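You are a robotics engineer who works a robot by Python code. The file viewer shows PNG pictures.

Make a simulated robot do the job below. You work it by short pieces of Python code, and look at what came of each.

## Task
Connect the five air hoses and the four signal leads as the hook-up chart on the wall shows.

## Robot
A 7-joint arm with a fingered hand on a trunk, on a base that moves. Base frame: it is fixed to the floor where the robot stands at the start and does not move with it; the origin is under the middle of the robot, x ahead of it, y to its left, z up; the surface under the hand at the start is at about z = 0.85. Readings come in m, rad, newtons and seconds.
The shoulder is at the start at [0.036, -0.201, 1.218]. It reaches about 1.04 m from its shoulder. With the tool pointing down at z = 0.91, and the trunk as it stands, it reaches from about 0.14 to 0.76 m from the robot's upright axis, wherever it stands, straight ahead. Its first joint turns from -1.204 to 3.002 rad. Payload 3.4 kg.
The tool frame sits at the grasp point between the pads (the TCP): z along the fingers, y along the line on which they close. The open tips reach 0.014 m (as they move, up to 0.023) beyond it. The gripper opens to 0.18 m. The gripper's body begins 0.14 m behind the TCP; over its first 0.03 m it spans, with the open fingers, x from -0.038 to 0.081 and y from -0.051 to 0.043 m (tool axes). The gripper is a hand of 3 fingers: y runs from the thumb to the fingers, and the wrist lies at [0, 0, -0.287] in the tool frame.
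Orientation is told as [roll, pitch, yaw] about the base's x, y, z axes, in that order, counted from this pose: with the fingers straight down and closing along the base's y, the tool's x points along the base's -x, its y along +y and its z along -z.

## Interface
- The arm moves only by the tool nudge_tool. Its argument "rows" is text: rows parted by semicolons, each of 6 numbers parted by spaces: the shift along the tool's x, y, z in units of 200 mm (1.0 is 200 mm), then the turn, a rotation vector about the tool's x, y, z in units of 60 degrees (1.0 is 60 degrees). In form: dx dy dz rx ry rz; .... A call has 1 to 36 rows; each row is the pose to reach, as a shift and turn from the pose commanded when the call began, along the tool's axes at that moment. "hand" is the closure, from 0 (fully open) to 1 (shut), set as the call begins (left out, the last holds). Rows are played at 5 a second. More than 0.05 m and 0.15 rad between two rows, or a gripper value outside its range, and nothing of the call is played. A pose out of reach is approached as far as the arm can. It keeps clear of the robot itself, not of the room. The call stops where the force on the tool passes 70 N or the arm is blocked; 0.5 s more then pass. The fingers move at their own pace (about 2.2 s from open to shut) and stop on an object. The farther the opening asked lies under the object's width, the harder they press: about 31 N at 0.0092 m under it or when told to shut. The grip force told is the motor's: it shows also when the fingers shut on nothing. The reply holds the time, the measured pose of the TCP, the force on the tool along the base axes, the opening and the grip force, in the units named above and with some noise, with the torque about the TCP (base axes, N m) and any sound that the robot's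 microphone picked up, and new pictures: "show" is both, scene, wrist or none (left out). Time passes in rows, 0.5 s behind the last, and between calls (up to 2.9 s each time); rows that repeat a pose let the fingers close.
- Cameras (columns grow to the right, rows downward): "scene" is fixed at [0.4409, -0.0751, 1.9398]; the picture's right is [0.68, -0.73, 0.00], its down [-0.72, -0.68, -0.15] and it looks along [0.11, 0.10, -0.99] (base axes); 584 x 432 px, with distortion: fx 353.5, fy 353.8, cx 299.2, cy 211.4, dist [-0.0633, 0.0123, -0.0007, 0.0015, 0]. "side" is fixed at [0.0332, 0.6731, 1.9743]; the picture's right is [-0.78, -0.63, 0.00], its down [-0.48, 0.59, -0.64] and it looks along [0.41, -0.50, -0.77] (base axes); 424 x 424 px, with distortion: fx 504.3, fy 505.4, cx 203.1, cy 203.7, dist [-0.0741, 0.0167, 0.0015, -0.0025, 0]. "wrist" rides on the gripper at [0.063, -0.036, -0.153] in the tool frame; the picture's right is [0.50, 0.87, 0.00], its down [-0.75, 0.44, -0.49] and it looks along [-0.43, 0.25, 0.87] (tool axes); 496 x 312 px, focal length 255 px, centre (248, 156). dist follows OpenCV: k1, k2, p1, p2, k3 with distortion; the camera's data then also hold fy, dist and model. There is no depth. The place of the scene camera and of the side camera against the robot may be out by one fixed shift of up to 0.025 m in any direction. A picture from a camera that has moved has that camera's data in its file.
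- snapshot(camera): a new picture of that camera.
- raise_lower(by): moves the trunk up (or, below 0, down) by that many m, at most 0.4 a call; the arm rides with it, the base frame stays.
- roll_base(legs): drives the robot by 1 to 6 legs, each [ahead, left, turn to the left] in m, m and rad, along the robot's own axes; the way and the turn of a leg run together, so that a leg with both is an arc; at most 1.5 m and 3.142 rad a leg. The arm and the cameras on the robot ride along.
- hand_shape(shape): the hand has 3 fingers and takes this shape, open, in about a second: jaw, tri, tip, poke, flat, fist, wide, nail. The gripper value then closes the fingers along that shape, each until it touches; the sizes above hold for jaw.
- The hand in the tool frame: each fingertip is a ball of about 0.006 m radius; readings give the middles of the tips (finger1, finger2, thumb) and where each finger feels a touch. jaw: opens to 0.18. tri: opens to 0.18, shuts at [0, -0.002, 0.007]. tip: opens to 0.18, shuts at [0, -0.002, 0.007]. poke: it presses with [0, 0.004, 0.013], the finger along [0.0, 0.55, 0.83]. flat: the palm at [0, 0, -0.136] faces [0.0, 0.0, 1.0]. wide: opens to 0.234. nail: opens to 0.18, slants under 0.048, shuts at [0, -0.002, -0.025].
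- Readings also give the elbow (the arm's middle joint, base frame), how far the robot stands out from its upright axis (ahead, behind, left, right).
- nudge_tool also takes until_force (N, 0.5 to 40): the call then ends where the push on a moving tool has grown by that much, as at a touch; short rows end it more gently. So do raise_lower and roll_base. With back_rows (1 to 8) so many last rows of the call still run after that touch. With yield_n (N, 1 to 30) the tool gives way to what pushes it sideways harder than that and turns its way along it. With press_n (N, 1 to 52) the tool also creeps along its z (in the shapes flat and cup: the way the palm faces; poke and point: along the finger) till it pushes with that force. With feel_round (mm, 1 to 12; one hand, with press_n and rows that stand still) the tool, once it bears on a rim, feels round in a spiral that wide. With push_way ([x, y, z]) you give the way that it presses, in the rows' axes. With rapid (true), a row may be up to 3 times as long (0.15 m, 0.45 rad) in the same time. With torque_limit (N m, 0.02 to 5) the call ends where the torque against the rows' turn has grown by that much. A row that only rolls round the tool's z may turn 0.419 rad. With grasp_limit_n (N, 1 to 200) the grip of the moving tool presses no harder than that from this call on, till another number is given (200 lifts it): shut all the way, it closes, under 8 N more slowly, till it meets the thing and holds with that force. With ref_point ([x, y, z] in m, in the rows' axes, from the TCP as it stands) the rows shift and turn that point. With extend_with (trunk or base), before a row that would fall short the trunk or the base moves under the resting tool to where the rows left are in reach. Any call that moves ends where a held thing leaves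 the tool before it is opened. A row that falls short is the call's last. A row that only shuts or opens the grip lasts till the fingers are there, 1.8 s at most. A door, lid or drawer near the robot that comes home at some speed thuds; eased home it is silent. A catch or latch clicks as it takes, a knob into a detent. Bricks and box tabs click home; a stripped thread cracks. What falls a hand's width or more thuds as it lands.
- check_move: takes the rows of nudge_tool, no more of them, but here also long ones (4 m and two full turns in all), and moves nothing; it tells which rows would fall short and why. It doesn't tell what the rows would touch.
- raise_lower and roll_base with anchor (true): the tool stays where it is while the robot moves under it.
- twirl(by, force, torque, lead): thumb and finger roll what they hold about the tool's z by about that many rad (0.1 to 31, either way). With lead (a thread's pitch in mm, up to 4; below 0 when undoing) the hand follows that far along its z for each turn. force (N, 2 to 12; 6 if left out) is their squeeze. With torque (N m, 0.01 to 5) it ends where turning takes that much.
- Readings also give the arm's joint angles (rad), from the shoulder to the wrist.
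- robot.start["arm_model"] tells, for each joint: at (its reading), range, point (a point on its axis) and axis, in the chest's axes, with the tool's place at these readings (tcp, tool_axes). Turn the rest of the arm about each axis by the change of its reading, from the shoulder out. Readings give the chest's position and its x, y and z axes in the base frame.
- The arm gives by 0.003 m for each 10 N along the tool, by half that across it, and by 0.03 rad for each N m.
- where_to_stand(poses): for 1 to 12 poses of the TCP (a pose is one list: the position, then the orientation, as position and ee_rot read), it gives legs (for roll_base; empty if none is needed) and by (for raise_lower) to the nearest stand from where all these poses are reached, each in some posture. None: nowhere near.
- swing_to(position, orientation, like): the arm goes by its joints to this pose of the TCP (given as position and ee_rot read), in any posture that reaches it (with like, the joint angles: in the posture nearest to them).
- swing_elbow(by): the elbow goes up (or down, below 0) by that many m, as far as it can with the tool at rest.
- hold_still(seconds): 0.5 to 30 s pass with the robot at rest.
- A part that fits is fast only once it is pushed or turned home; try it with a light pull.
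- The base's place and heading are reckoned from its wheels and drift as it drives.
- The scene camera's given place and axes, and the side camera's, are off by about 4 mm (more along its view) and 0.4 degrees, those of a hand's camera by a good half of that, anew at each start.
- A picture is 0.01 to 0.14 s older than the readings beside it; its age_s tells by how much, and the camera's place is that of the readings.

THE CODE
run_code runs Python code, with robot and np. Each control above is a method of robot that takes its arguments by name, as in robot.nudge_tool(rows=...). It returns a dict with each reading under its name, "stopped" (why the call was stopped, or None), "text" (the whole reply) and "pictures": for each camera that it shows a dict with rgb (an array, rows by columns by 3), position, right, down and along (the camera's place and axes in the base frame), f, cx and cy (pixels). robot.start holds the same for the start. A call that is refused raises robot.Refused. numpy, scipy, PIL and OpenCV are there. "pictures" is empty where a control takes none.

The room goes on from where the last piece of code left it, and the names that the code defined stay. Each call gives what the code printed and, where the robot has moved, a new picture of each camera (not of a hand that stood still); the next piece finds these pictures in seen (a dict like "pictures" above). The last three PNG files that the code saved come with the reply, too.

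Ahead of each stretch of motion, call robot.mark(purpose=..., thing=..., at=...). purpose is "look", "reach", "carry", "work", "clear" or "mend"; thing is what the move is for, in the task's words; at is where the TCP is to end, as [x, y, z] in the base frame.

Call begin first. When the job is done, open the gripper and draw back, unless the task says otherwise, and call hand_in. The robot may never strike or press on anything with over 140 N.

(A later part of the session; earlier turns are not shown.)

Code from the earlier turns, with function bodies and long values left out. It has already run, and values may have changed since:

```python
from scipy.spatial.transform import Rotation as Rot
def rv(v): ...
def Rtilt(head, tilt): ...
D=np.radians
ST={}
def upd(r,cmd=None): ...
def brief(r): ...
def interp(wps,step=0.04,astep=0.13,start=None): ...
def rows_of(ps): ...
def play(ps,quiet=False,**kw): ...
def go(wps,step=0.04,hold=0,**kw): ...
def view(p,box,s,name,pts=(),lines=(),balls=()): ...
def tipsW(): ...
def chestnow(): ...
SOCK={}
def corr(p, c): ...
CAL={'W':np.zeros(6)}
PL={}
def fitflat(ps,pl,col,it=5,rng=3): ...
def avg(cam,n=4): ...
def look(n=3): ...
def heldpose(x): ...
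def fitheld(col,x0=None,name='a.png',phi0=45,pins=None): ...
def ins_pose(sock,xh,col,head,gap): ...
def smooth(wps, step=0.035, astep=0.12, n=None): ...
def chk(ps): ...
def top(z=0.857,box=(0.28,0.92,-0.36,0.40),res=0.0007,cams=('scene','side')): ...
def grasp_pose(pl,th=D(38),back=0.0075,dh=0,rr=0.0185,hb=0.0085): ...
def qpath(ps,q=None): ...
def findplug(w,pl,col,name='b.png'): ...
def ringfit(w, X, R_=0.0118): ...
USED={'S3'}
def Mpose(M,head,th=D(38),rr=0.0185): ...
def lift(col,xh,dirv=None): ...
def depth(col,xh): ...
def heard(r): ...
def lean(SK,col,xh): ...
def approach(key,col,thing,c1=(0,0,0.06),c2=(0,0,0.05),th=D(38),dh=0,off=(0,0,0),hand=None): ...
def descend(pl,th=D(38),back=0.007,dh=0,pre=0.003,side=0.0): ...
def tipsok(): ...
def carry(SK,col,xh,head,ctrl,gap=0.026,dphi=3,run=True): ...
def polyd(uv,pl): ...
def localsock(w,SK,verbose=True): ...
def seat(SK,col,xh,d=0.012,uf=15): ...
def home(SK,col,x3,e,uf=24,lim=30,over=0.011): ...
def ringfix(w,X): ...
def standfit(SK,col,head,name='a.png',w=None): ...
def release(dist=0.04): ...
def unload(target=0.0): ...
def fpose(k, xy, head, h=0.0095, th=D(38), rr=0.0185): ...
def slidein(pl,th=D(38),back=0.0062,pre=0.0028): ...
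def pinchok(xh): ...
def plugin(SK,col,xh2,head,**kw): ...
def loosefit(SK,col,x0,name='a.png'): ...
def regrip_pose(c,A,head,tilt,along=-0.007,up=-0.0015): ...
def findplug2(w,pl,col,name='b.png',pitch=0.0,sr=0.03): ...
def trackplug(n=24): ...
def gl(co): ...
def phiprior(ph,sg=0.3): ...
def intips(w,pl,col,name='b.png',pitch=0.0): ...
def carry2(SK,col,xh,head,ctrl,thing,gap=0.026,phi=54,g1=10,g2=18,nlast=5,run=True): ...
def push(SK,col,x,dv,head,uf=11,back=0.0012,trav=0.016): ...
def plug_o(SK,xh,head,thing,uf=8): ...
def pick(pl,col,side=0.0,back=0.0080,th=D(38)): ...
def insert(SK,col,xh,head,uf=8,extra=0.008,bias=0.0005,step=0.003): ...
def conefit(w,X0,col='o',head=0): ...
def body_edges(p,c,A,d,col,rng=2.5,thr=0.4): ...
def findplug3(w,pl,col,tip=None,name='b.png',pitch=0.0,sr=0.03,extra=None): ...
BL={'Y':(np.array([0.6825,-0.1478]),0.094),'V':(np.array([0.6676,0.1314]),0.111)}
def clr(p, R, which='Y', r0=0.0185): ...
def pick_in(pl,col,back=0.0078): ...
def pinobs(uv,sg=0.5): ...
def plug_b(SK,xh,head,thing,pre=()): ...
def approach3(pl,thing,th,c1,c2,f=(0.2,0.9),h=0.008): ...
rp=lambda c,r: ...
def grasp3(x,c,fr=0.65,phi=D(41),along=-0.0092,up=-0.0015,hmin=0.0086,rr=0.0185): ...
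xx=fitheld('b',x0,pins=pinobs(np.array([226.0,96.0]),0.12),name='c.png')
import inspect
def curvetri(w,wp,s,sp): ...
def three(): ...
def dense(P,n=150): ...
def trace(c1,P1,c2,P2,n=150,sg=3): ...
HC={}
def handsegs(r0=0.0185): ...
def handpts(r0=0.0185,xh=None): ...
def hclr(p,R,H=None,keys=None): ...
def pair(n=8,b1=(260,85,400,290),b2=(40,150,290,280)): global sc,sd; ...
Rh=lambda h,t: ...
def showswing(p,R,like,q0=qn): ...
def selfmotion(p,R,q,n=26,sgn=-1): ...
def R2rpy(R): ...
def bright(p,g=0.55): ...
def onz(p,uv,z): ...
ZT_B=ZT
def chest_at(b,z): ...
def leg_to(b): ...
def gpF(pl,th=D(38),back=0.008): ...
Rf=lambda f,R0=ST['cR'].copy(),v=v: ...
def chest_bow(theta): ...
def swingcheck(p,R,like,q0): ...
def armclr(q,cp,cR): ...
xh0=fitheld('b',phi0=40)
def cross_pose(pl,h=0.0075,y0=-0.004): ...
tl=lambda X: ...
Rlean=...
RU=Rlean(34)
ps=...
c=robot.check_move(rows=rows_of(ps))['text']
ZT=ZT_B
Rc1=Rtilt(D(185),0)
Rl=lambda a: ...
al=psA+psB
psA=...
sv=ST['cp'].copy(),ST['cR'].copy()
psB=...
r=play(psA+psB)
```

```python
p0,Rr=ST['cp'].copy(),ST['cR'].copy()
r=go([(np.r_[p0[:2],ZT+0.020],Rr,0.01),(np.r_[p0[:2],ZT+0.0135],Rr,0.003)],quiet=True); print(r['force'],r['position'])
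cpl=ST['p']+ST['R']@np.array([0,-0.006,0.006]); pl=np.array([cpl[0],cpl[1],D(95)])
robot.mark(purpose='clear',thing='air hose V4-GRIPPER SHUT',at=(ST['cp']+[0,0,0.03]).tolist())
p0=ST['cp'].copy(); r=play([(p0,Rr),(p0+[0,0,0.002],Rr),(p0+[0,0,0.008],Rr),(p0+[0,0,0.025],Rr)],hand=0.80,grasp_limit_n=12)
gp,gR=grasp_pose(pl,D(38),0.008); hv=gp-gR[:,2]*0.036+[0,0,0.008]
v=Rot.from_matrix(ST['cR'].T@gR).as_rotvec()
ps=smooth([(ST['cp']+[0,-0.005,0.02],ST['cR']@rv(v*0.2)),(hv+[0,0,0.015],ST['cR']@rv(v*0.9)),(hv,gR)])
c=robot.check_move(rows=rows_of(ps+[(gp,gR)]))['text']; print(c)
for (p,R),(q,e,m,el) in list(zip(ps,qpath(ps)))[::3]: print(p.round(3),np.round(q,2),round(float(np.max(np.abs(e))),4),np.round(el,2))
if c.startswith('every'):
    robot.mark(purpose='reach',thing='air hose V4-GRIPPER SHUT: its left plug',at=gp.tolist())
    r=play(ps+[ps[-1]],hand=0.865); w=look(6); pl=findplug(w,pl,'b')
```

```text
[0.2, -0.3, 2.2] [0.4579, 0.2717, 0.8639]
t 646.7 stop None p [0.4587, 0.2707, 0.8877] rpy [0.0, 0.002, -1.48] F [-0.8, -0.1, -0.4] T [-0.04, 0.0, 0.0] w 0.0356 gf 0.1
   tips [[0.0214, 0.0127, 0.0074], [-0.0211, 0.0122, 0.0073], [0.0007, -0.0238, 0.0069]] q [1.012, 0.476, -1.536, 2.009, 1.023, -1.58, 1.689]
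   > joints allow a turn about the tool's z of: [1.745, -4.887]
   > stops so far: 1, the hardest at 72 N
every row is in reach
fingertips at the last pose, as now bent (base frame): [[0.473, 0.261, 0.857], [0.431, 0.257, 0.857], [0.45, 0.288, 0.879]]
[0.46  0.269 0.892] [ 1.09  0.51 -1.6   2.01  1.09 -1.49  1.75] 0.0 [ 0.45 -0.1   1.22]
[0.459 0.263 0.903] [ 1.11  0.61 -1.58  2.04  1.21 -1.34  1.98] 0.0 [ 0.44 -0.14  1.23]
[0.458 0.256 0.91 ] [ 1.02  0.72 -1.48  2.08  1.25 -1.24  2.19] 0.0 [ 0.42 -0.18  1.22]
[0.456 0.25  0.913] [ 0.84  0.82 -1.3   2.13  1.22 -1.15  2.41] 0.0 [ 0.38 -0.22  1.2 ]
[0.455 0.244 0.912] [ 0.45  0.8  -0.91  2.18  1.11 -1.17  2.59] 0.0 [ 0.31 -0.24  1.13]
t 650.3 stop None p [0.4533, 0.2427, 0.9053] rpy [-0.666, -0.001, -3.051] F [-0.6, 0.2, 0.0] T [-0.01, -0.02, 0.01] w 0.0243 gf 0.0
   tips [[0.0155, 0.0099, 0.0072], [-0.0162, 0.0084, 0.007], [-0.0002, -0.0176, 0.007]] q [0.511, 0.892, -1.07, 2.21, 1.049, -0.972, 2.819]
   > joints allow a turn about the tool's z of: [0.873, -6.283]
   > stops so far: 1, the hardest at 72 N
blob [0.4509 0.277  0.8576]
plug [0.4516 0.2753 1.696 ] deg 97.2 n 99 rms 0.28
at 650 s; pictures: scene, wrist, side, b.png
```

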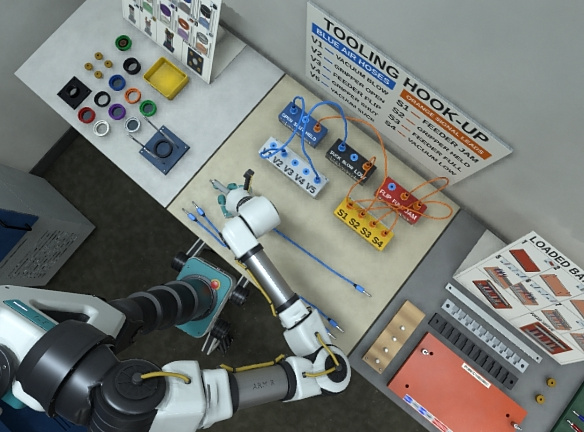

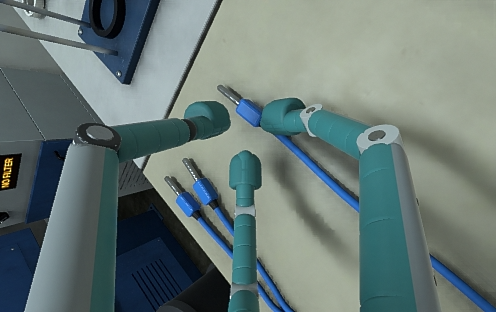

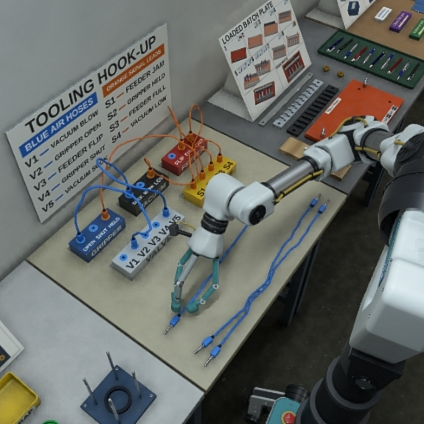

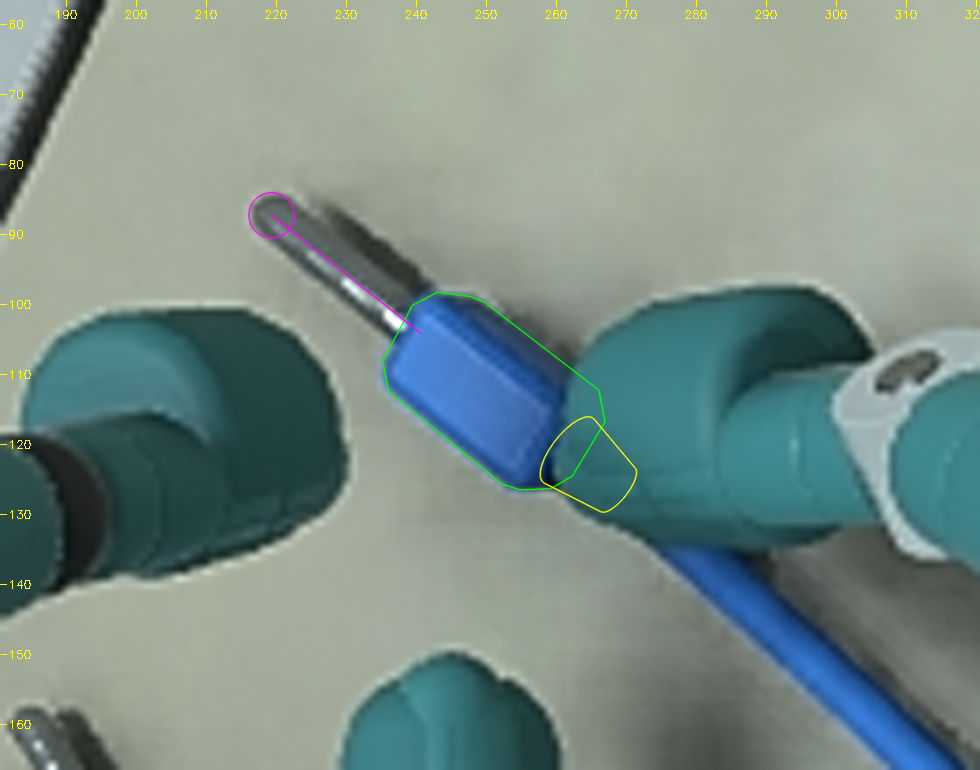

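```python
sc=corr(avg('scene',12),CAL['SC']); sd=corr(avg('side',12),CAL['SD'])
for nm,g in (('b5L',PL['b5L']),('b4L',np.array([0.359,0.252,D(85)]))):
    a=fitflat([sc,sd],g,'b'); b=fitflat([w],a,'b'); print(nm,((b-a)[:2]*1e3).round(1))
a=fitflat([sd],pl,'b'); print('b3L',((pl-a)[:2]*1e3).round(1))
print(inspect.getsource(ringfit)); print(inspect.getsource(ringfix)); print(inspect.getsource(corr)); print(BL,USED)
import dis; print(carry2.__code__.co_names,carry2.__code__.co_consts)
```

```text
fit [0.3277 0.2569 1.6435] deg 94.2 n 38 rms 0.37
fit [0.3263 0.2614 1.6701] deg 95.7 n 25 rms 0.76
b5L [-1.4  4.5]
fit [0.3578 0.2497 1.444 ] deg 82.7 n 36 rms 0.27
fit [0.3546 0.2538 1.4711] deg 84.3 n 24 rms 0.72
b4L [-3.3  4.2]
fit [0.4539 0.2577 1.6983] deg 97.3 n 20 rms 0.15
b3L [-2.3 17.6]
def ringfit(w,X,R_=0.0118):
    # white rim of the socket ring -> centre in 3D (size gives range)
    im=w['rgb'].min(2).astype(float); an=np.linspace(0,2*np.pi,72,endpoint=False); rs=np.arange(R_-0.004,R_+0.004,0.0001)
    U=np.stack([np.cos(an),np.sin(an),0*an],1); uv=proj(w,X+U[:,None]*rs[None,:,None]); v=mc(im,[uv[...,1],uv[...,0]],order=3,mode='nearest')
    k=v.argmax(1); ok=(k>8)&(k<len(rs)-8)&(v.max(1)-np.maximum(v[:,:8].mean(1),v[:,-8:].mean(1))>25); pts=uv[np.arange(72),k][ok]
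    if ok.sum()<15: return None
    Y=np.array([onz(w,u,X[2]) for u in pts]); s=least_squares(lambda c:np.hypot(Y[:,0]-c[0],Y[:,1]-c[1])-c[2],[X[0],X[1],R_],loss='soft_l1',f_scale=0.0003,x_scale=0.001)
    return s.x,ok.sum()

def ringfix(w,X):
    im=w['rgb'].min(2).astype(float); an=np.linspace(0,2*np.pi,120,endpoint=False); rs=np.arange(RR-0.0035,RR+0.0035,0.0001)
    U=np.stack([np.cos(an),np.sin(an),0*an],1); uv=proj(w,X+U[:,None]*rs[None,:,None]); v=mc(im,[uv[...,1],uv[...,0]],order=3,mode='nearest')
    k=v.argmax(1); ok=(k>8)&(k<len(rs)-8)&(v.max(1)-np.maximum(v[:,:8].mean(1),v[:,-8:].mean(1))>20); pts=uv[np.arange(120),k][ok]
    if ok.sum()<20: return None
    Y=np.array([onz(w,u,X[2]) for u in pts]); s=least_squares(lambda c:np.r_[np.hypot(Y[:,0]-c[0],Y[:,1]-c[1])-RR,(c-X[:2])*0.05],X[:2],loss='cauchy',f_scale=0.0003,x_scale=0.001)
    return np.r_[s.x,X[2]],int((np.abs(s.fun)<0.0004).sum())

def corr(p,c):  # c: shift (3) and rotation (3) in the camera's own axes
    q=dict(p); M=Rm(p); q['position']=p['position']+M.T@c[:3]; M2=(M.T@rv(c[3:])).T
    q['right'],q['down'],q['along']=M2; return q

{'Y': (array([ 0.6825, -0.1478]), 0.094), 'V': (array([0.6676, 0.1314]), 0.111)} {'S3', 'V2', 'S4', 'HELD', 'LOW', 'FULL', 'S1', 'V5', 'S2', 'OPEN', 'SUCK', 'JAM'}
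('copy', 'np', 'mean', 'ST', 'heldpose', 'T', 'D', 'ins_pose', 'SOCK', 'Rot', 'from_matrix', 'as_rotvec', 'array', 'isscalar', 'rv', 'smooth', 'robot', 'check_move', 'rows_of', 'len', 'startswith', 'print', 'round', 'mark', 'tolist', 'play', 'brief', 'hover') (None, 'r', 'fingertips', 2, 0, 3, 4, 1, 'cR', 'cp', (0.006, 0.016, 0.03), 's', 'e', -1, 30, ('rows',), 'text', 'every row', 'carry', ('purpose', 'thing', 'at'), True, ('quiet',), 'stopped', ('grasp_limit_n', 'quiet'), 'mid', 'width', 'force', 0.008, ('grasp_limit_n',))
at 650 s; pictures: none, as the robot has not moved
```

```python
import inspect, types
w=look(); 
from PIL import Image
Image.fromarray(ST['W']['rgb'].astype(np.uint8)).resize((1488,936),Image.BICUBIC).save('a.png')
pair()
print(ST['p'],ST['cp'])
```

```text
[0.45413915 0.24248892 0.90769893] [0.45413915 0.24248892 0.90769893]
at 650 s; pictures: a.png, b.png
```

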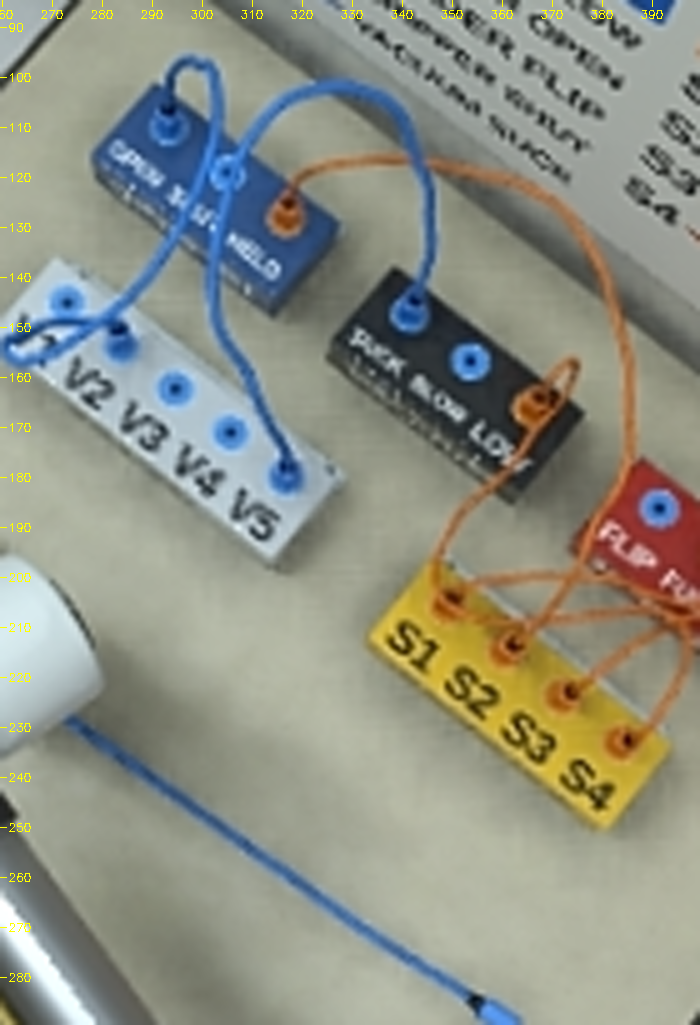

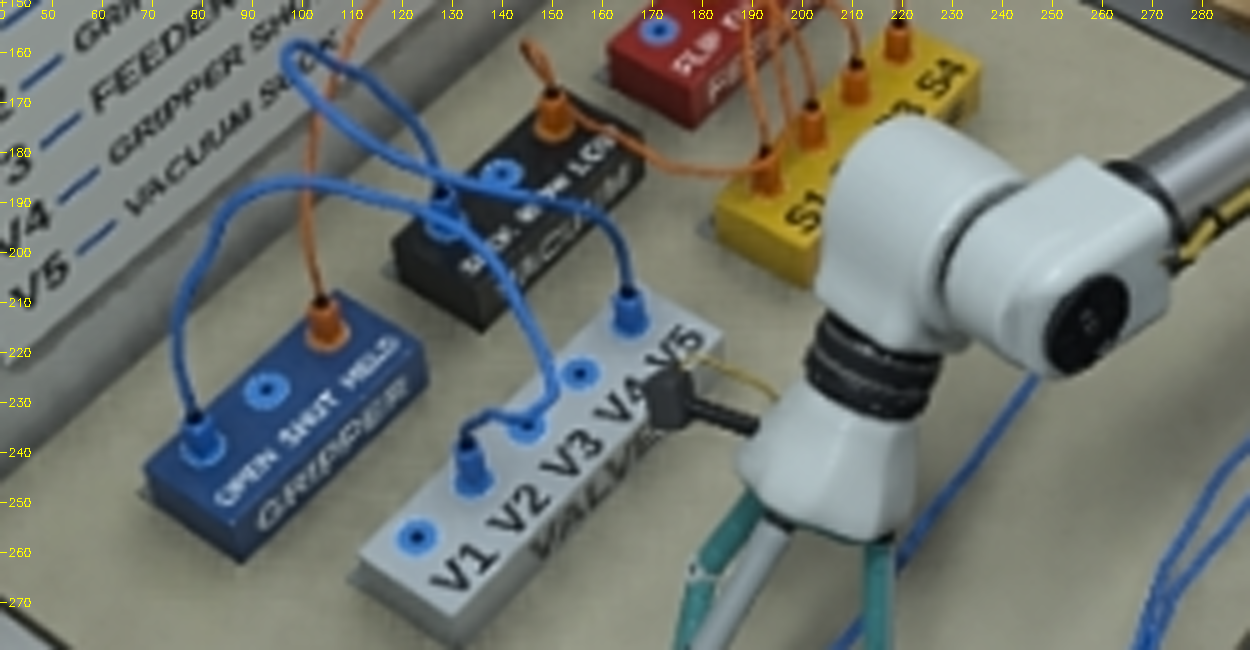

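```python
Image.fromarray(np.clip(ST['W']['rgb'],0,255).astype(np.uint8)).resize((1488,936),Image.BICUBIC).save('c.png')
```

```text
at 650 s; pictures: c.png
```

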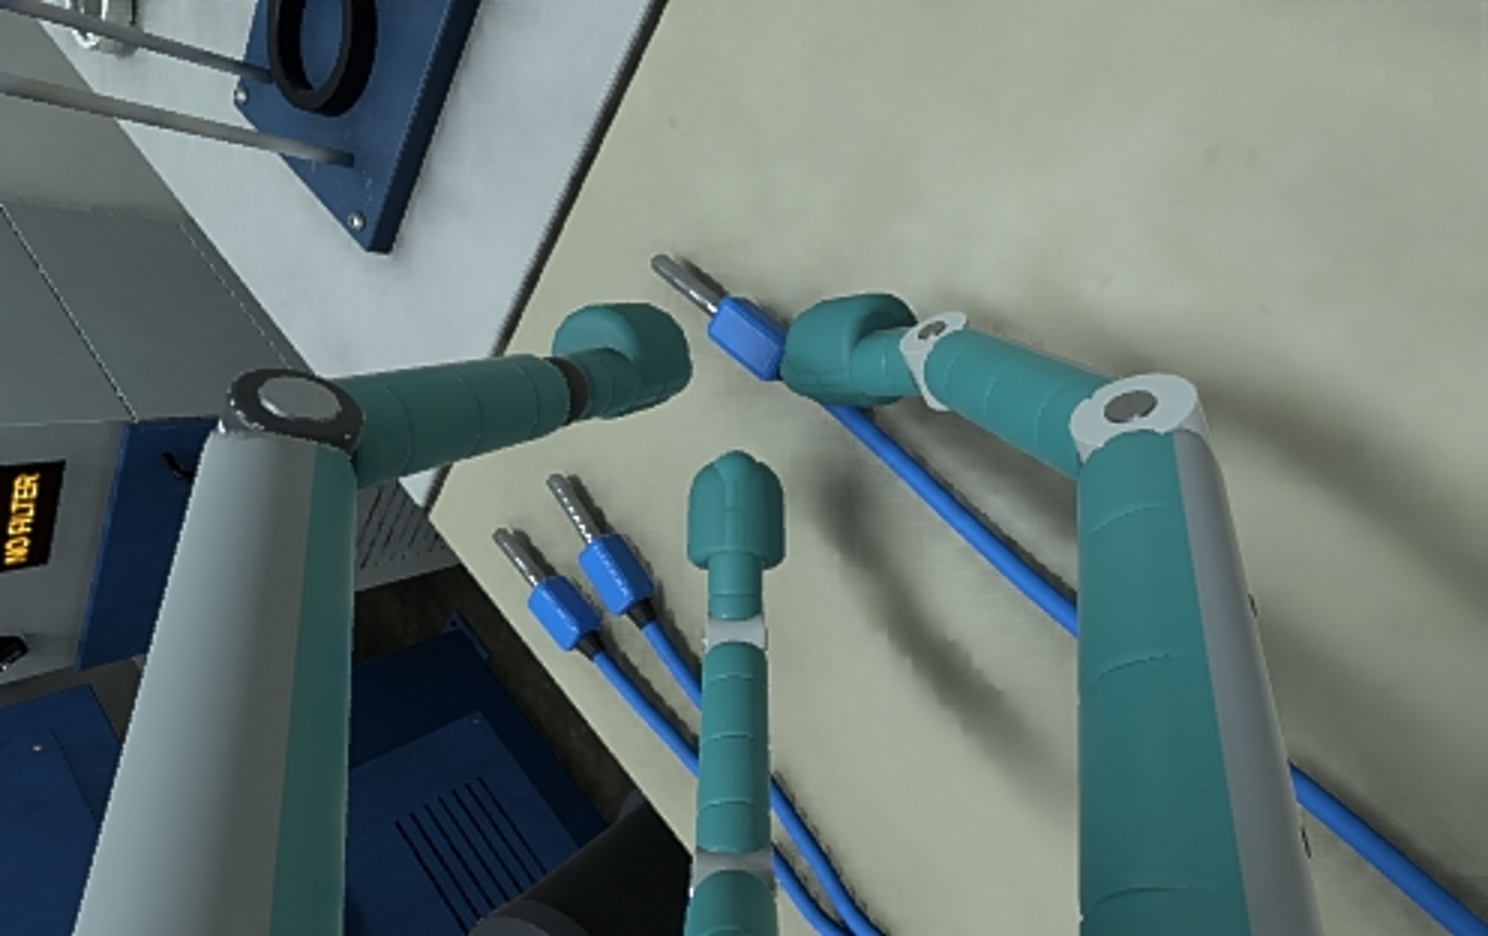

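```python
allp=np.vstack([HC[k][::3] for k in ('h1','h2','o2')] if 'o2' in HC else [HC[k][::3] for k in ('h1','h2')])
view(sc,(250,85,400,230),6,'a.png',pts=np.vstack([HC[k][::3] for k in HC])); view(sd,(40,100,240,280),5,'b.png',pts=np.vstack([HC[k][::3] for k in HC]))
print(list(HC)); 
print('xh0' in globals() and xh0, 'xx' in globals() and xx)
for k in ('h1','h2'): print(k,HC[k][::5].round(3).tolist())
```

```text
['h1', 'h2', 'o4', 'o3', 'o2', 'o1']
[-5.41814502e-04  1.17498736e-02  2.48682341e-03  6.76291211e-01  1.53968515e-03  3.01379115e-04] [ 6.97037579e-04  8.17169584e-03  1.29704775e-02  1.02059404e+00 -3.04456793e-02 -5.21277738e-03]
h1 [[0.792, 0.25, 0.929], [0.793, 0.248, 0.953], [0.793, 0.242, 0.978], [0.791, 0.233, 1.001], [0.786, 0.223, 1.023], [0.779, 0.211, 1.044], [0.771, 0.195, 1.061], [0.754, 0.177, 1.064], [0.733, 0.164, 1.061], [0.71, 0.155, 1.06], [0.685, 0.149, 1.057], [0.662, 0.148, 1.049], [0.639, 0.152, 1.039], [0.617, 0.16, 1.031], [0.597, 0.173, 1.027], [0.603, 0.189, 1.015], [0.621, 0.188, 0.998], [0.636, 0.184, 0.978], [0.65, 0.18, 0.958]]
h2 [[0.803, 0.056, 0.928], [0.806, 0.059, 0.953], [0.81, 0.064, 0.977], [0.814, 0.071, 1.001], [0.82, 0.083, 1.022], [0.823, 0.095, 1.043], [0.821, 0.111, 1.063], [0.811, 0.128, 1.078], [0.794, 0.142, 1.089], [0.771, 0.151, 1.093], [0.747, 0.151, 1.087], [0.726, 0.145, 1.076], [0.706, 0.134, 1.066], [0.687, 0.12, 1.056], [0.677, 0.103, 1.042], [0.673, 0.084, 1.026], [0.67, 0.069, 1.006], [0.67, 0.057, 0.984], [0.671, 0.05, 0.961], [0.672, 0.046, 0.936]]
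at 650 s; pictures: a.png, b.png
```

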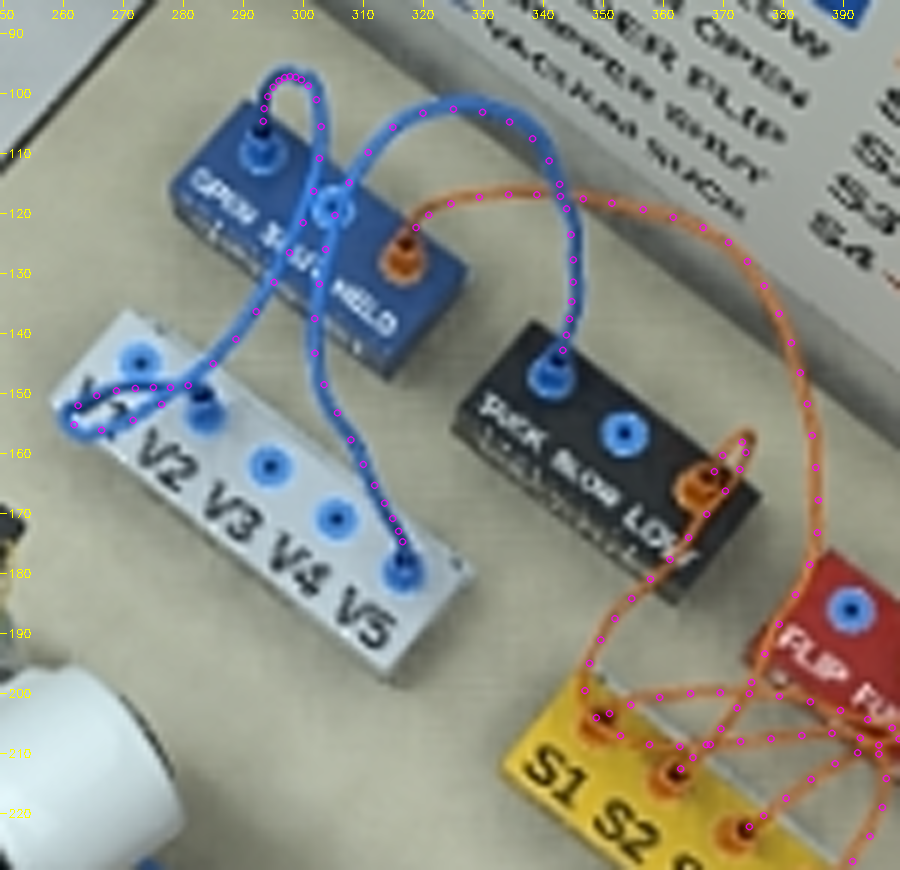

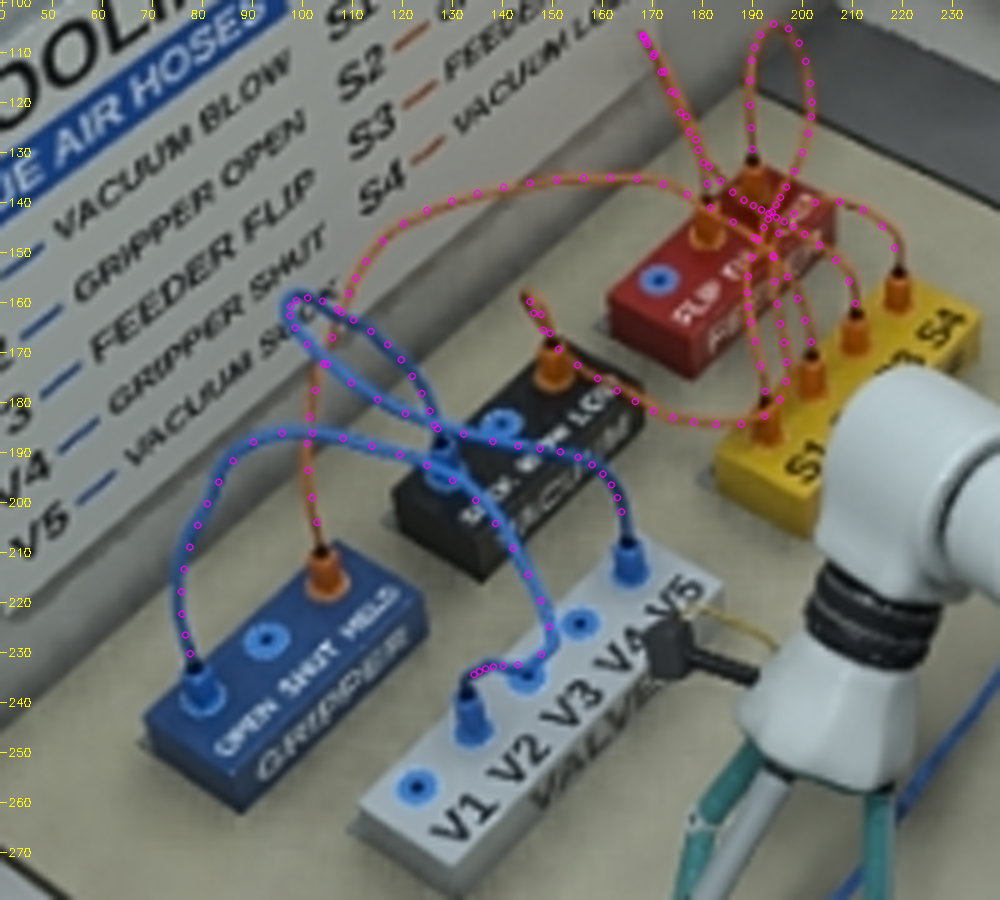

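```python
XT=np.array([0,0.0105,0.0045,D(53),0,0]); c,A=heldpose(XT); print(((np.array([[0.013,0.0075,0.007],[0,-0.0077,0.007]])-c)@A*1e3).round(1))
H=handpts(0.015,XT)
for hd in range(-120,121,15):
    o=[]
    for gap in (0.015,-0.03):
        p,R=ins_pose(SOCK['SHUT'],XT,'b',D(hd),gap); cl=hclr(p,R,H=H); o.append({k:v for k,v in cl.items() if v[0]<12})
    ps=interp([(p,R)],0.03,start=(ST['cp'],ST['cR'])); q,e,m,el=qpath(ps)[-1]
    print(hd,o,'ik',np.round(e,3),np.round(m,2),q.round(2))
```

```text
[[ -9.2 -13.    0.9]
 [ -0.1   0.   13. ]]
-120 [{'h1': (11, 'thb')}, {}] ik 0.121 0.11 [ 1.38 -0.07 -1.88  0.47  1.56 -1.75  2.89]
-105 [{'h1': (2, 'thb')}, {}] ik 0.1 0.28 [ 1.37 -0.13 -1.99  0.46  1.54 -1.7   2.69]
-90 [{'h1': (-6, 'thd')}, {}] ik 0.072 0.25 [ 1.36 -0.15 -2.06  0.49  1.49 -1.63  2.51]
-75 [{'h1': (0, 'thb')}, {}] ik 0.049 0.15 [ 1.28 -0.25 -2.18  0.28  1.48 -1.52  2.22]
-60 [{'h1': (9, 'thb')}, {}] ik 0.0 0.28 [ 1.23 -0.12 -1.81  0.52  0.98 -1.49  2.13]
-45 [{'h1': (11, 'f1m')}, {'h1': (9, 'f1m')}] ik 0.0 0.5 [ 1.24  0.14 -1.77  1.03  0.82 -1.51  2.13]
-30 [{'h1': (2, 'f1m')}, {'h1': (-2, 'f1m')}] ik 0.0 0.56 [ 1.2   0.29 -1.73  1.27  0.67 -1.45  1.99]
-15 [{'h1': (-6, 'f1m')}, {'h1': (-7, 'f1m')}] ik 0.0 0.66 [ 1.14  0.42 -1.66  1.44  0.54 -1.35  1.79]
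0 [{'h1': (-9, 'f2p')}, {'h1': (2, 'f1m'), 'o4': (11, 'f2m')}] ik 0.0 0.8 [ 1.06  0.54 -1.57  1.54  0.46 -1.21  1.53]
15 [{'h1': (-1, 'palm'), 'h2': (-5, 'f2p')}, {'h1': (-21, 'palm'), 'h2': (2, 'palm'), 'o4': (7, 'f2m')}] ik 0.0 0.92 [ 0.99  0.63 -1.46  1.59  0.47 -1.05  1.22]
30 [{'h1': (-8, 'palm'), 'h2': (-12, 'palm')}, {'h1': (-39, 'palm'), 'h2': (-28, 'palm'), 'o4': (4, 'f2m')}] ik 0.0 0.92 [ 0.94  0.69 -1.36  1.6   0.61 -0.89  0.85]
45 [{'h1': (0, 'cam'), 'h2': (-15, 'palm')}, {'h1': (-12, 'palm'), 'h2': (-29, 'palm'), 'o4': (8, 'f2m')}] ik 0.0 0.96 [ 0.93  0.72 -1.28  1.55  0.87 -0.8   0.38]
60 [{'h1': (-6, 'f1p'), 'h2': (-7, 'f1p')}, {'h2': (-5, 'cam')}] ik 0.0 1.07 [ 0.93  0.7  -1.17  1.44  1.2  -0.83 -0.17]
75 [{'h1': (-2, 'f1p'), 'h2': (-5, 'f2p'), 'o4': (9, 'thb')}, {'h2': (0, 'cam')}] ik 0.0 1.01 [ 0.95  0.61 -1.04  1.23  1.45 -1.   -0.68]
90 [{'h1': (10, 'f1p'), 'h2': (0, 'palm'), 'o4': (-2, 'thm')}, {'h2': (-15, 'palm')}] ik 0.0 0.8 [ 1.04  0.47 -0.97  0.89  1.58 -1.21 -1.14]
105 [{'h2': (-9, 'thp'), 'o4': (-3, 'thm')}, {'h2': (-39, 'palm'), 'o4': (5, 'thp')}] ik 0.205 0.0 [ 1.71 -0.15  2.57  1.37 -1.15 -1.09  3.  ]
120 [{'h2': (-1, 'f1p'), 'o4': (1, 'thp')}, {'h2': (-17, 'palm'), 'o4': (6, 'thp')}] ik 0.322 0.0 [ 1.76 -0.17  2.57  1.34 -1.41 -1.08  3.  ]
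at 650 s; pictures: none, as the robot has not moved
```

```python
def tp(x,y,gap,hd,xh=XT): return ins_pose(np.array([x,y,0.8905]),xh,'b',D(hd),gap)
for x in (0.58,0.62,0.66,0.69,0.72,0.75,0.77,0.794):
    best=[]
    for y in np.arange(0.09,0.225,0.01):
        for hd in range(-10,61,10):
            p,R=tp(x,y,0.012,hd); cl=hclr(p,R,H=H,keys=['h1','h2','o4']) if 'keys' in inspect.signature(hclr).parameters else hclr(p,R,H=H)
            best.append((min(cl['h1'][0],cl['h2'][0]+10,cl['o4'][0]),round(y,3),hd,cl['h1'],cl['h2'],cl['o4']))
    best.sort(key=lambda b:-b[0]); print(x); 
    for b in best[:4]: print('   ',b)
print(tp(0.7,0.1,0.012,0)[0])
```

```text
0.58
    (73, np.float64(0.09), 40, (76, 'f1m'), (63, 'f2m'), (189, 'f2p'))
    (69, np.float64(0.09), 30, (69, 'f1m'), (66, 'f2b'), (194, 'f2p'))
    (69, np.float64(0.1), 40, (69, 'f1m'), (63, 'f2m'), (198, 'f2p'))
    (68, np.float64(0.09), 50, (82, 'f1m'), (58, 'f2m'), (187, 'f2p'))
0.62
    (37, np.float64(0.09), 30, (45, 'f1p'), (27, 'f2b'), (174, 'f2p'))
    (37, np.float64(0.1), 30, (37, 'f1p'), (29, 'f2m'), (170, 'f2b'))
    (35, np.float64(0.09), 20, (35, 'f1p'), (31, 'f2b'), (177, 'plug'))
    (35, np.float64(0.11), 40, (38, 'f1m'), (25, 'f2m'), (163, 'f2b'))
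0.66
    (19, np.float64(0.1), 60, (47, 'f1m'), (9, 'f2m'), (123, 'f2b'))
    (19, np.float64(0.11), 60, (38, 'f1m'), (9, 'f2m'), (119, 'f2b'))
    (19, np.float64(0.12), 60, (29, 'f1p'), (9, 'f2m'), (115, 'f2b'))
    (18, np.float64(0.09), 60, (56, 'f1m'), (8, 'f2m'), (128, 'f2b'))
0.69
    (23, np.float64(0.09), 30, (23, 'f1p'), (15, 'thb'), (113, 'plug'))
    (22, np.float64(0.1), 40, (22, 'f1p'), (18, 'thb'), (105, 'f2b'))
    (22, np.float64(0.11), 50, (22, 'f1p'), (15, 'thm'), (96, 'f2b'))
    (20, np.float64(0.1), 50, (31, 'f1p'), (10, 'thm'), (102, 'f2b'))
0.72
    (26, np.float64(0.22), -10, (26, 'f2p'), (49, 'f2p'), (84, 'f2b'))
    (19, np.float64(0.22), 0, (19, 'f2p'), (43, 'f2p'), (81, 'f2b'))
    (18, np.float64(0.09), 20, (20, 'f1p'), (8, 'f1p'), (84, 'f1b'))
    (18, np.float64(0.1), 30, (18, 'f1p'), (10, 'thm'), (82, 'plug'))
0.75
    (24, np.float64(0.22), -10, (24, 'f2p'), (43, 'f2p'), (61, 'f2b'))
    (17, np.float64(0.09), 60, (54, 'f1p'), (7, 'f1p'), (59, 'f2m'))
    (16, np.float64(0.21), -10, (16, 'f2p'), (36, 'f2p'), (55, 'f2b'))
    (16, np.float64(0.22), 0, (16, 'f2p'), (36, 'f2p'), (58, 'f2b'))
0.77
    (24, np.float64(0.1), 40, (37, 'f1p'), (14, 'f2m'), (43, 'f1b'))
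    (22, np.float64(0.11), 50, (36, 'f1p'), (12, 'f2m'), (36, 'f2b'))
    (22, np.float64(0.12), 50, (29, 'f1p'), (12, 'f1p'), (29, 'f2b'))
    (20, np.float64(0.09), 40, (44, 'f1p'), (10, 'f2b'), (50, 'f1b'))
0.794
    (12, np.float64(0.11), 20, (12, 'cam'), (5, 'f2m'), (12, 'f1b'))
    (11, np.float64(0.1), 20, (20, 'cam'), (1, 'f2m'), (19, 'f1b'))
    (10, np.float64(0.09), 60, (65, 'f1p'), (0, 'f2m'), (21, 'f2m'))
    (10, np.float64(0.12), 30, (20, 'f1p'), (4, 'f2m'), (10, 'f1b'))
[0.68890616 0.1        0.9557748 ]
at 650 s; pictures: none, as the robot has not moved
```

```python
def smooth_from(start,wps,**kw):
    sv=ST['cp'],ST['cR']; ST['cp'],ST['cR']=start
    try: return smooth(wps,**kw)
    finally: ST['cp'],ST['cR']=sv
def tilt_about(p,R,ang,rise,M=np.array([0,0.0075,0.007])):
    R2=R@rv([ang,0,0]); return p+R@M-R2@M+[0,0,rise],R2
gp,gR=grasp_pose(pl,D(38),0.008)
for sg in (1,-1): print(sg,np.degrees(np.arccos(-tilt_about(gp,gR,sg*D(11),0)[1][2,2])))
p1,R1=tilt_about(gp,gR,D(11),0.0015)
def pathA(p1,R1,pA,RA):
    v=Rot.from_matrix(R1.T@RA).as_rotvec()
    return smooth_from((p1,R1),[(p1+[0.003,-0.012,0.05],R1@rv(v*0.12)),(p1+[0.04,-0.08,0.10],R1@rv(v*0.55)),(pA+[-0.05,0.0,0.005],R1@rv(v*0.92)),(pA,RA)])
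pA,RA=tp(0.605,0.10,0.016,25); ps=pathA(p1,R1,pA,RA); Q=qpath(ps)
for (p,R),(q,e,m,el) in zip(ps,Q):
    c,A=heldpose(XT); Pw=p+H[:,:3]@R.T if not isinstance(H,tuple) else p+H[0][:,:3]@R.T
    print(p.round(3),'hose dir',(-R@A[:,0]).round(2),'low',round((Pw[:,2]-H[0][:,3]).min()-ZT,3),q.round(2),round(e,4),min(hclr(p,R,H=H).values()))
```

```text
1 48.99999999999999
-1 26.999999999999996
[0.454 0.263 0.881] hose dir [ 0.16 -0.98  0.1 ] low 0.008 [ 0.4   0.85 -0.97  2.08  1.23 -0.83  2.47] 0.0 (44, 'cam')
[0.457 0.256 0.895] hose dir [ 0.23 -0.96  0.15] low 0.021 [ 0.39  0.84 -0.92  2.12  1.19 -0.94  2.42] 0.0 (50, 'cam')
[0.46  0.248 0.906] hose dir [ 0.28 -0.93  0.21] low 0.03 [ 0.4   0.83 -0.88  2.15  1.16 -1.03  2.36] 0.0 (62, 'cam')
[0.465 0.24  0.914] hose dir [ 0.34 -0.9   0.28] low 0.036 [ 0.41  0.82 -0.86  2.17  1.13 -1.11  2.3 ] 0.0 (71, 'f1p')
[0.469 0.231 0.922] hose dir [ 0.38 -0.86  0.35] low 0.04 [ 0.43  0.82 -0.86  2.2   1.1  -1.17  2.23] 0.0 (63, 'f1p')
[0.474 0.223 0.929] hose dir [ 0.42 -0.81  0.41] low 0.044 [ 0.45  0.83 -0.86  2.22  1.07 -1.23  2.17] 0.0 (57, 'f1p')
[0.479 0.213 0.935] hose dir [ 0.44 -0.76  0.48] low 0.047 [ 0.47  0.84 -0.88  2.24  1.04 -1.27  2.11] 0.0 (52, 'f1p')
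[0.485 0.204 0.94 ] hose dir [ 0.46 -0.7   0.55] low 0.049 [ 0.5   0.85 -0.9   2.27  1.01 -1.3   2.04] 0.0 (48, 'f1p')
[0.491 0.195 0.945] hose dir [ 0.46 -0.64  0.61] low 0.051 [ 0.53  0.87 -0.93  2.29  0.97 -1.33  1.98] 0.0 (45, 'f1p')
[0.497 0.185 0.949] hose dir [ 0.46 -0.58  0.67] low 0.053 [ 0.56  0.89 -0.97  2.31  0.93 -1.35  1.91] 0.0 (44, 'f1p')
[0.503 0.175 0.952] hose dir [ 0.45 -0.51  0.73] low 0.054 [ 0.58  0.91 -1.    2.33  0.88 -1.36  1.84] 0.0 (44, 'f1p')
[0.51  0.165 0.955] hose dir [ 0.43 -0.44  0.79] low 0.055 [ 0.6   0.93 -1.03  2.34  0.82 -1.36  1.77] 0.0 (45, 'f1p')
[0.518 0.155 0.958] hose dir [ 0.39 -0.38  0.84] low 0.056 [ 0.61  0.95 -1.07  2.36  0.77 -1.36  1.7 ] 0.0 (46, 'f1m')
[0.525 0.145 0.96 ] hose dir [ 0.35 -0.31  0.88] low 0.056 [ 0.61  0.98 -1.1   2.37  0.7  -1.35  1.62] 0.0 (45, 'f1m')
[0.534 0.135 0.961] hose dir [ 0.3  -0.25  0.92] low 0.056 [ 0.61  1.   -1.12  2.38  0.63 -1.34  1.54] 0.0 (45, 'f1m')
[0.543 0.124 0.962] hose dir [ 0.25 -0.18  0.95] low 0.056 [ 0.61  1.03 -1.15  2.38  0.56 -1.31  1.45] 0.0 (45, 'f1m')
[0.554 0.115 0.963] hose dir [ 0.18 -0.13  0.98] low 0.056 [ 0.6   1.06 -1.17  2.38  0.48 -1.27  1.37] 0.0 (45, 'f1m')
[0.566 0.105 0.962] hose dir [ 0.11 -0.07  0.99] low 0.056 [ 0.6   1.08 -1.2   2.36  0.41 -1.22  1.29] 0.0 (46, 'f1m')
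[0.583 0.097 0.961] hose dir [ 0.04 -0.02  1.  ] low 0.055 [ 0.6   1.11 -1.23  2.33  0.33 -1.16  1.21] 0.0 (44, 'f1m')
[0.595 0.095 0.96 ] hose dir [-0. -0.  1.] low 0.054 [ 0.61  1.11 -1.24  2.3   0.31 -1.12  1.17] 0.0 (40, 'f1m')
at 650 s; pictures: none, as the robot has not moved
```

```python
gp,gR=grasp_pose(pl,D(38),0.008)
robot.mark(purpose='reach',thing='air hose 3, left plug',at=gp.tolist())
xh0=pick(pl,'b')
print(np.array(ST['r']['fingertips']).round(4))
def settle(xh0,ang=11,rise=0.0015,lim=9):
    p0,R0=ST['cp'].copy(),ST['cR'].copy(); T=np.array(ST['r']['fingertips']); M=(T[0]+T[1])/2
    ps=[tilt_about(p0,R0,D(ang*f),rise*f,M) for f in (0.3,0.65,1,1)]
    r=play(ps,grasp_limit_n=lim); look(); x=xh0.copy(); c,A=heldpose(x); Rr=rv([-D(ang),0,0]); x[:3]=M+Rr@(x[:3]-M); x[3]+=D(ang)
    x=fitheld('b',x,name='c.png'); print(np.array(ST['r']['fingertips']).round(4),'tips h',[round(float(t[2]-ZT)*1e3,1) for t in tipsW()]); return x
if xh0 is not None:
    robot.mark(purpose='carry',thing='air hose 3, left plug to GRIPPER SHUT',at=ins_pose(SOCK['SHUT'],XT,'b',D(47),0.01)[0].tolist())
    xh1=settle(xh0)
```

```text
t 652.3 stop None p [0.4522, 0.2676, 0.8679] rpy [-0.667, -0.002, -3.018] F [-0.2, -1.5, 5.3] T [-0.03, 0.0, 0.02] w 0.0249 gf 0.0
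   tips [[0.0158, 0.0075, 0.0061], [-0.0165, 0.0082, 0.0064], [-0.0002, -0.0176, 0.007]] q [0.503, 0.798, -1.108, 2.098, 1.025, -0.953, 2.752]
   > touch: [[0.0132, 0.0111, 0.0139], [-0.0145, 0.0109, 0.0139], -]
   > joints allow a turn about the tool's z of: [1.047, -6.283]
   > stops so far: 1, the hardest at 72 N
TCP err [-0.6  0.5 -1.7] tips h [8.5, 7.9, 23.4]
plug [0.4514 0.2741 0.8578] deg [97.   1.3  0.1] n 124 rms 0.17
tips in plug frame [[-7.9, -15.4, 1.1], [-8.3, 16.9, 0.5], [12.0, 0.6, 16.4]]
t 653.4 stop None p [0.452, 0.2699, 0.8668] rpy [-0.672, -0.003, -3.018] F [-0.2, 0.3, 5.6] T [0.05, 0.0, -0.04] w 0.0146 gf 6.8
   tips [[0.0118, 0.0058, 0.006], [-0.0115, 0.0047, 0.007], [-0.0001, -0.0117, 0.0067]] q [0.499, 0.794, -1.108, 2.093, 1.023, -0.948, 2.749]
   > mean force: [0.13, -0.93, 5.73]
   > touch: [[0.0069, 0.0056, 0.0061], [-0.0065, 0.0043, 0.006], [-0.0001, -0.0091, 0.0102]]
   > joints allow a turn about the tool's z of: [1.047, -6.283]
   > stops so far: 1, the hardest at 72 N
tips h [8.5, 8.5, 18.9]
held: phi 41.7 yaw 0.5 roll -0.5 sd [1.2 0.5 1. ] tips in plug frame mm [[-5.8, -11.6, 0.8], [-4.1, 11.6, 1.0], [7.8, 0.1, 12.0]] n 57 26 rms 0.53
[[ 0.0118  0.0058  0.006 ]
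 [-0.0115  0.0047  0.007 ]
 [-0.0001 -0.0117  0.0067]]
t 654.8 stop None p [0.4511, 0.2671, 0.8646] rpy [-0.857, 0.0, -3.018] F [0.6, 1.7, 2.5] T [0.01, -0.01, -0.02] w 0.0139 gf 8.7
   tips [[0.0112, 0.0039, 0.0059], [-0.0102, 0.0026, 0.0064], [0.0005, -0.0093, 0.0057]] q [0.433, 0.855, -1.061, 2.047, 1.234, -0.735, 2.513]
   > touch: [[0.0062, 0.004, 0.0051], [-0.0074, 0.0021, 0.0069], [0.0, -0.0059, 0.0079]]
   > joints allow a turn about the tool's z of: [0.524, -6.283]
   > stops so far: 1, the hardest at 72 N
held: phi 50.1 yaw 0.6 roll 0.1 sd [1.7 0.5 0.9] tips in plug frame mm [[-4.3, -10.7, 0.4], [-2.9, 10.7, 1.0], [4.1, -0.1, 10.6]] n 48 19 rms 0.31
[[ 0.0112  0.0039  0.0059]
 [-0.0102  0.0026  0.0064]
 [ 0.0005 -0.0093  0.0057]] tips h [9.3, 10.0, 19.4]
at 655 s; pictures: scene, wrist, side, b.png, a.png, c.png
```

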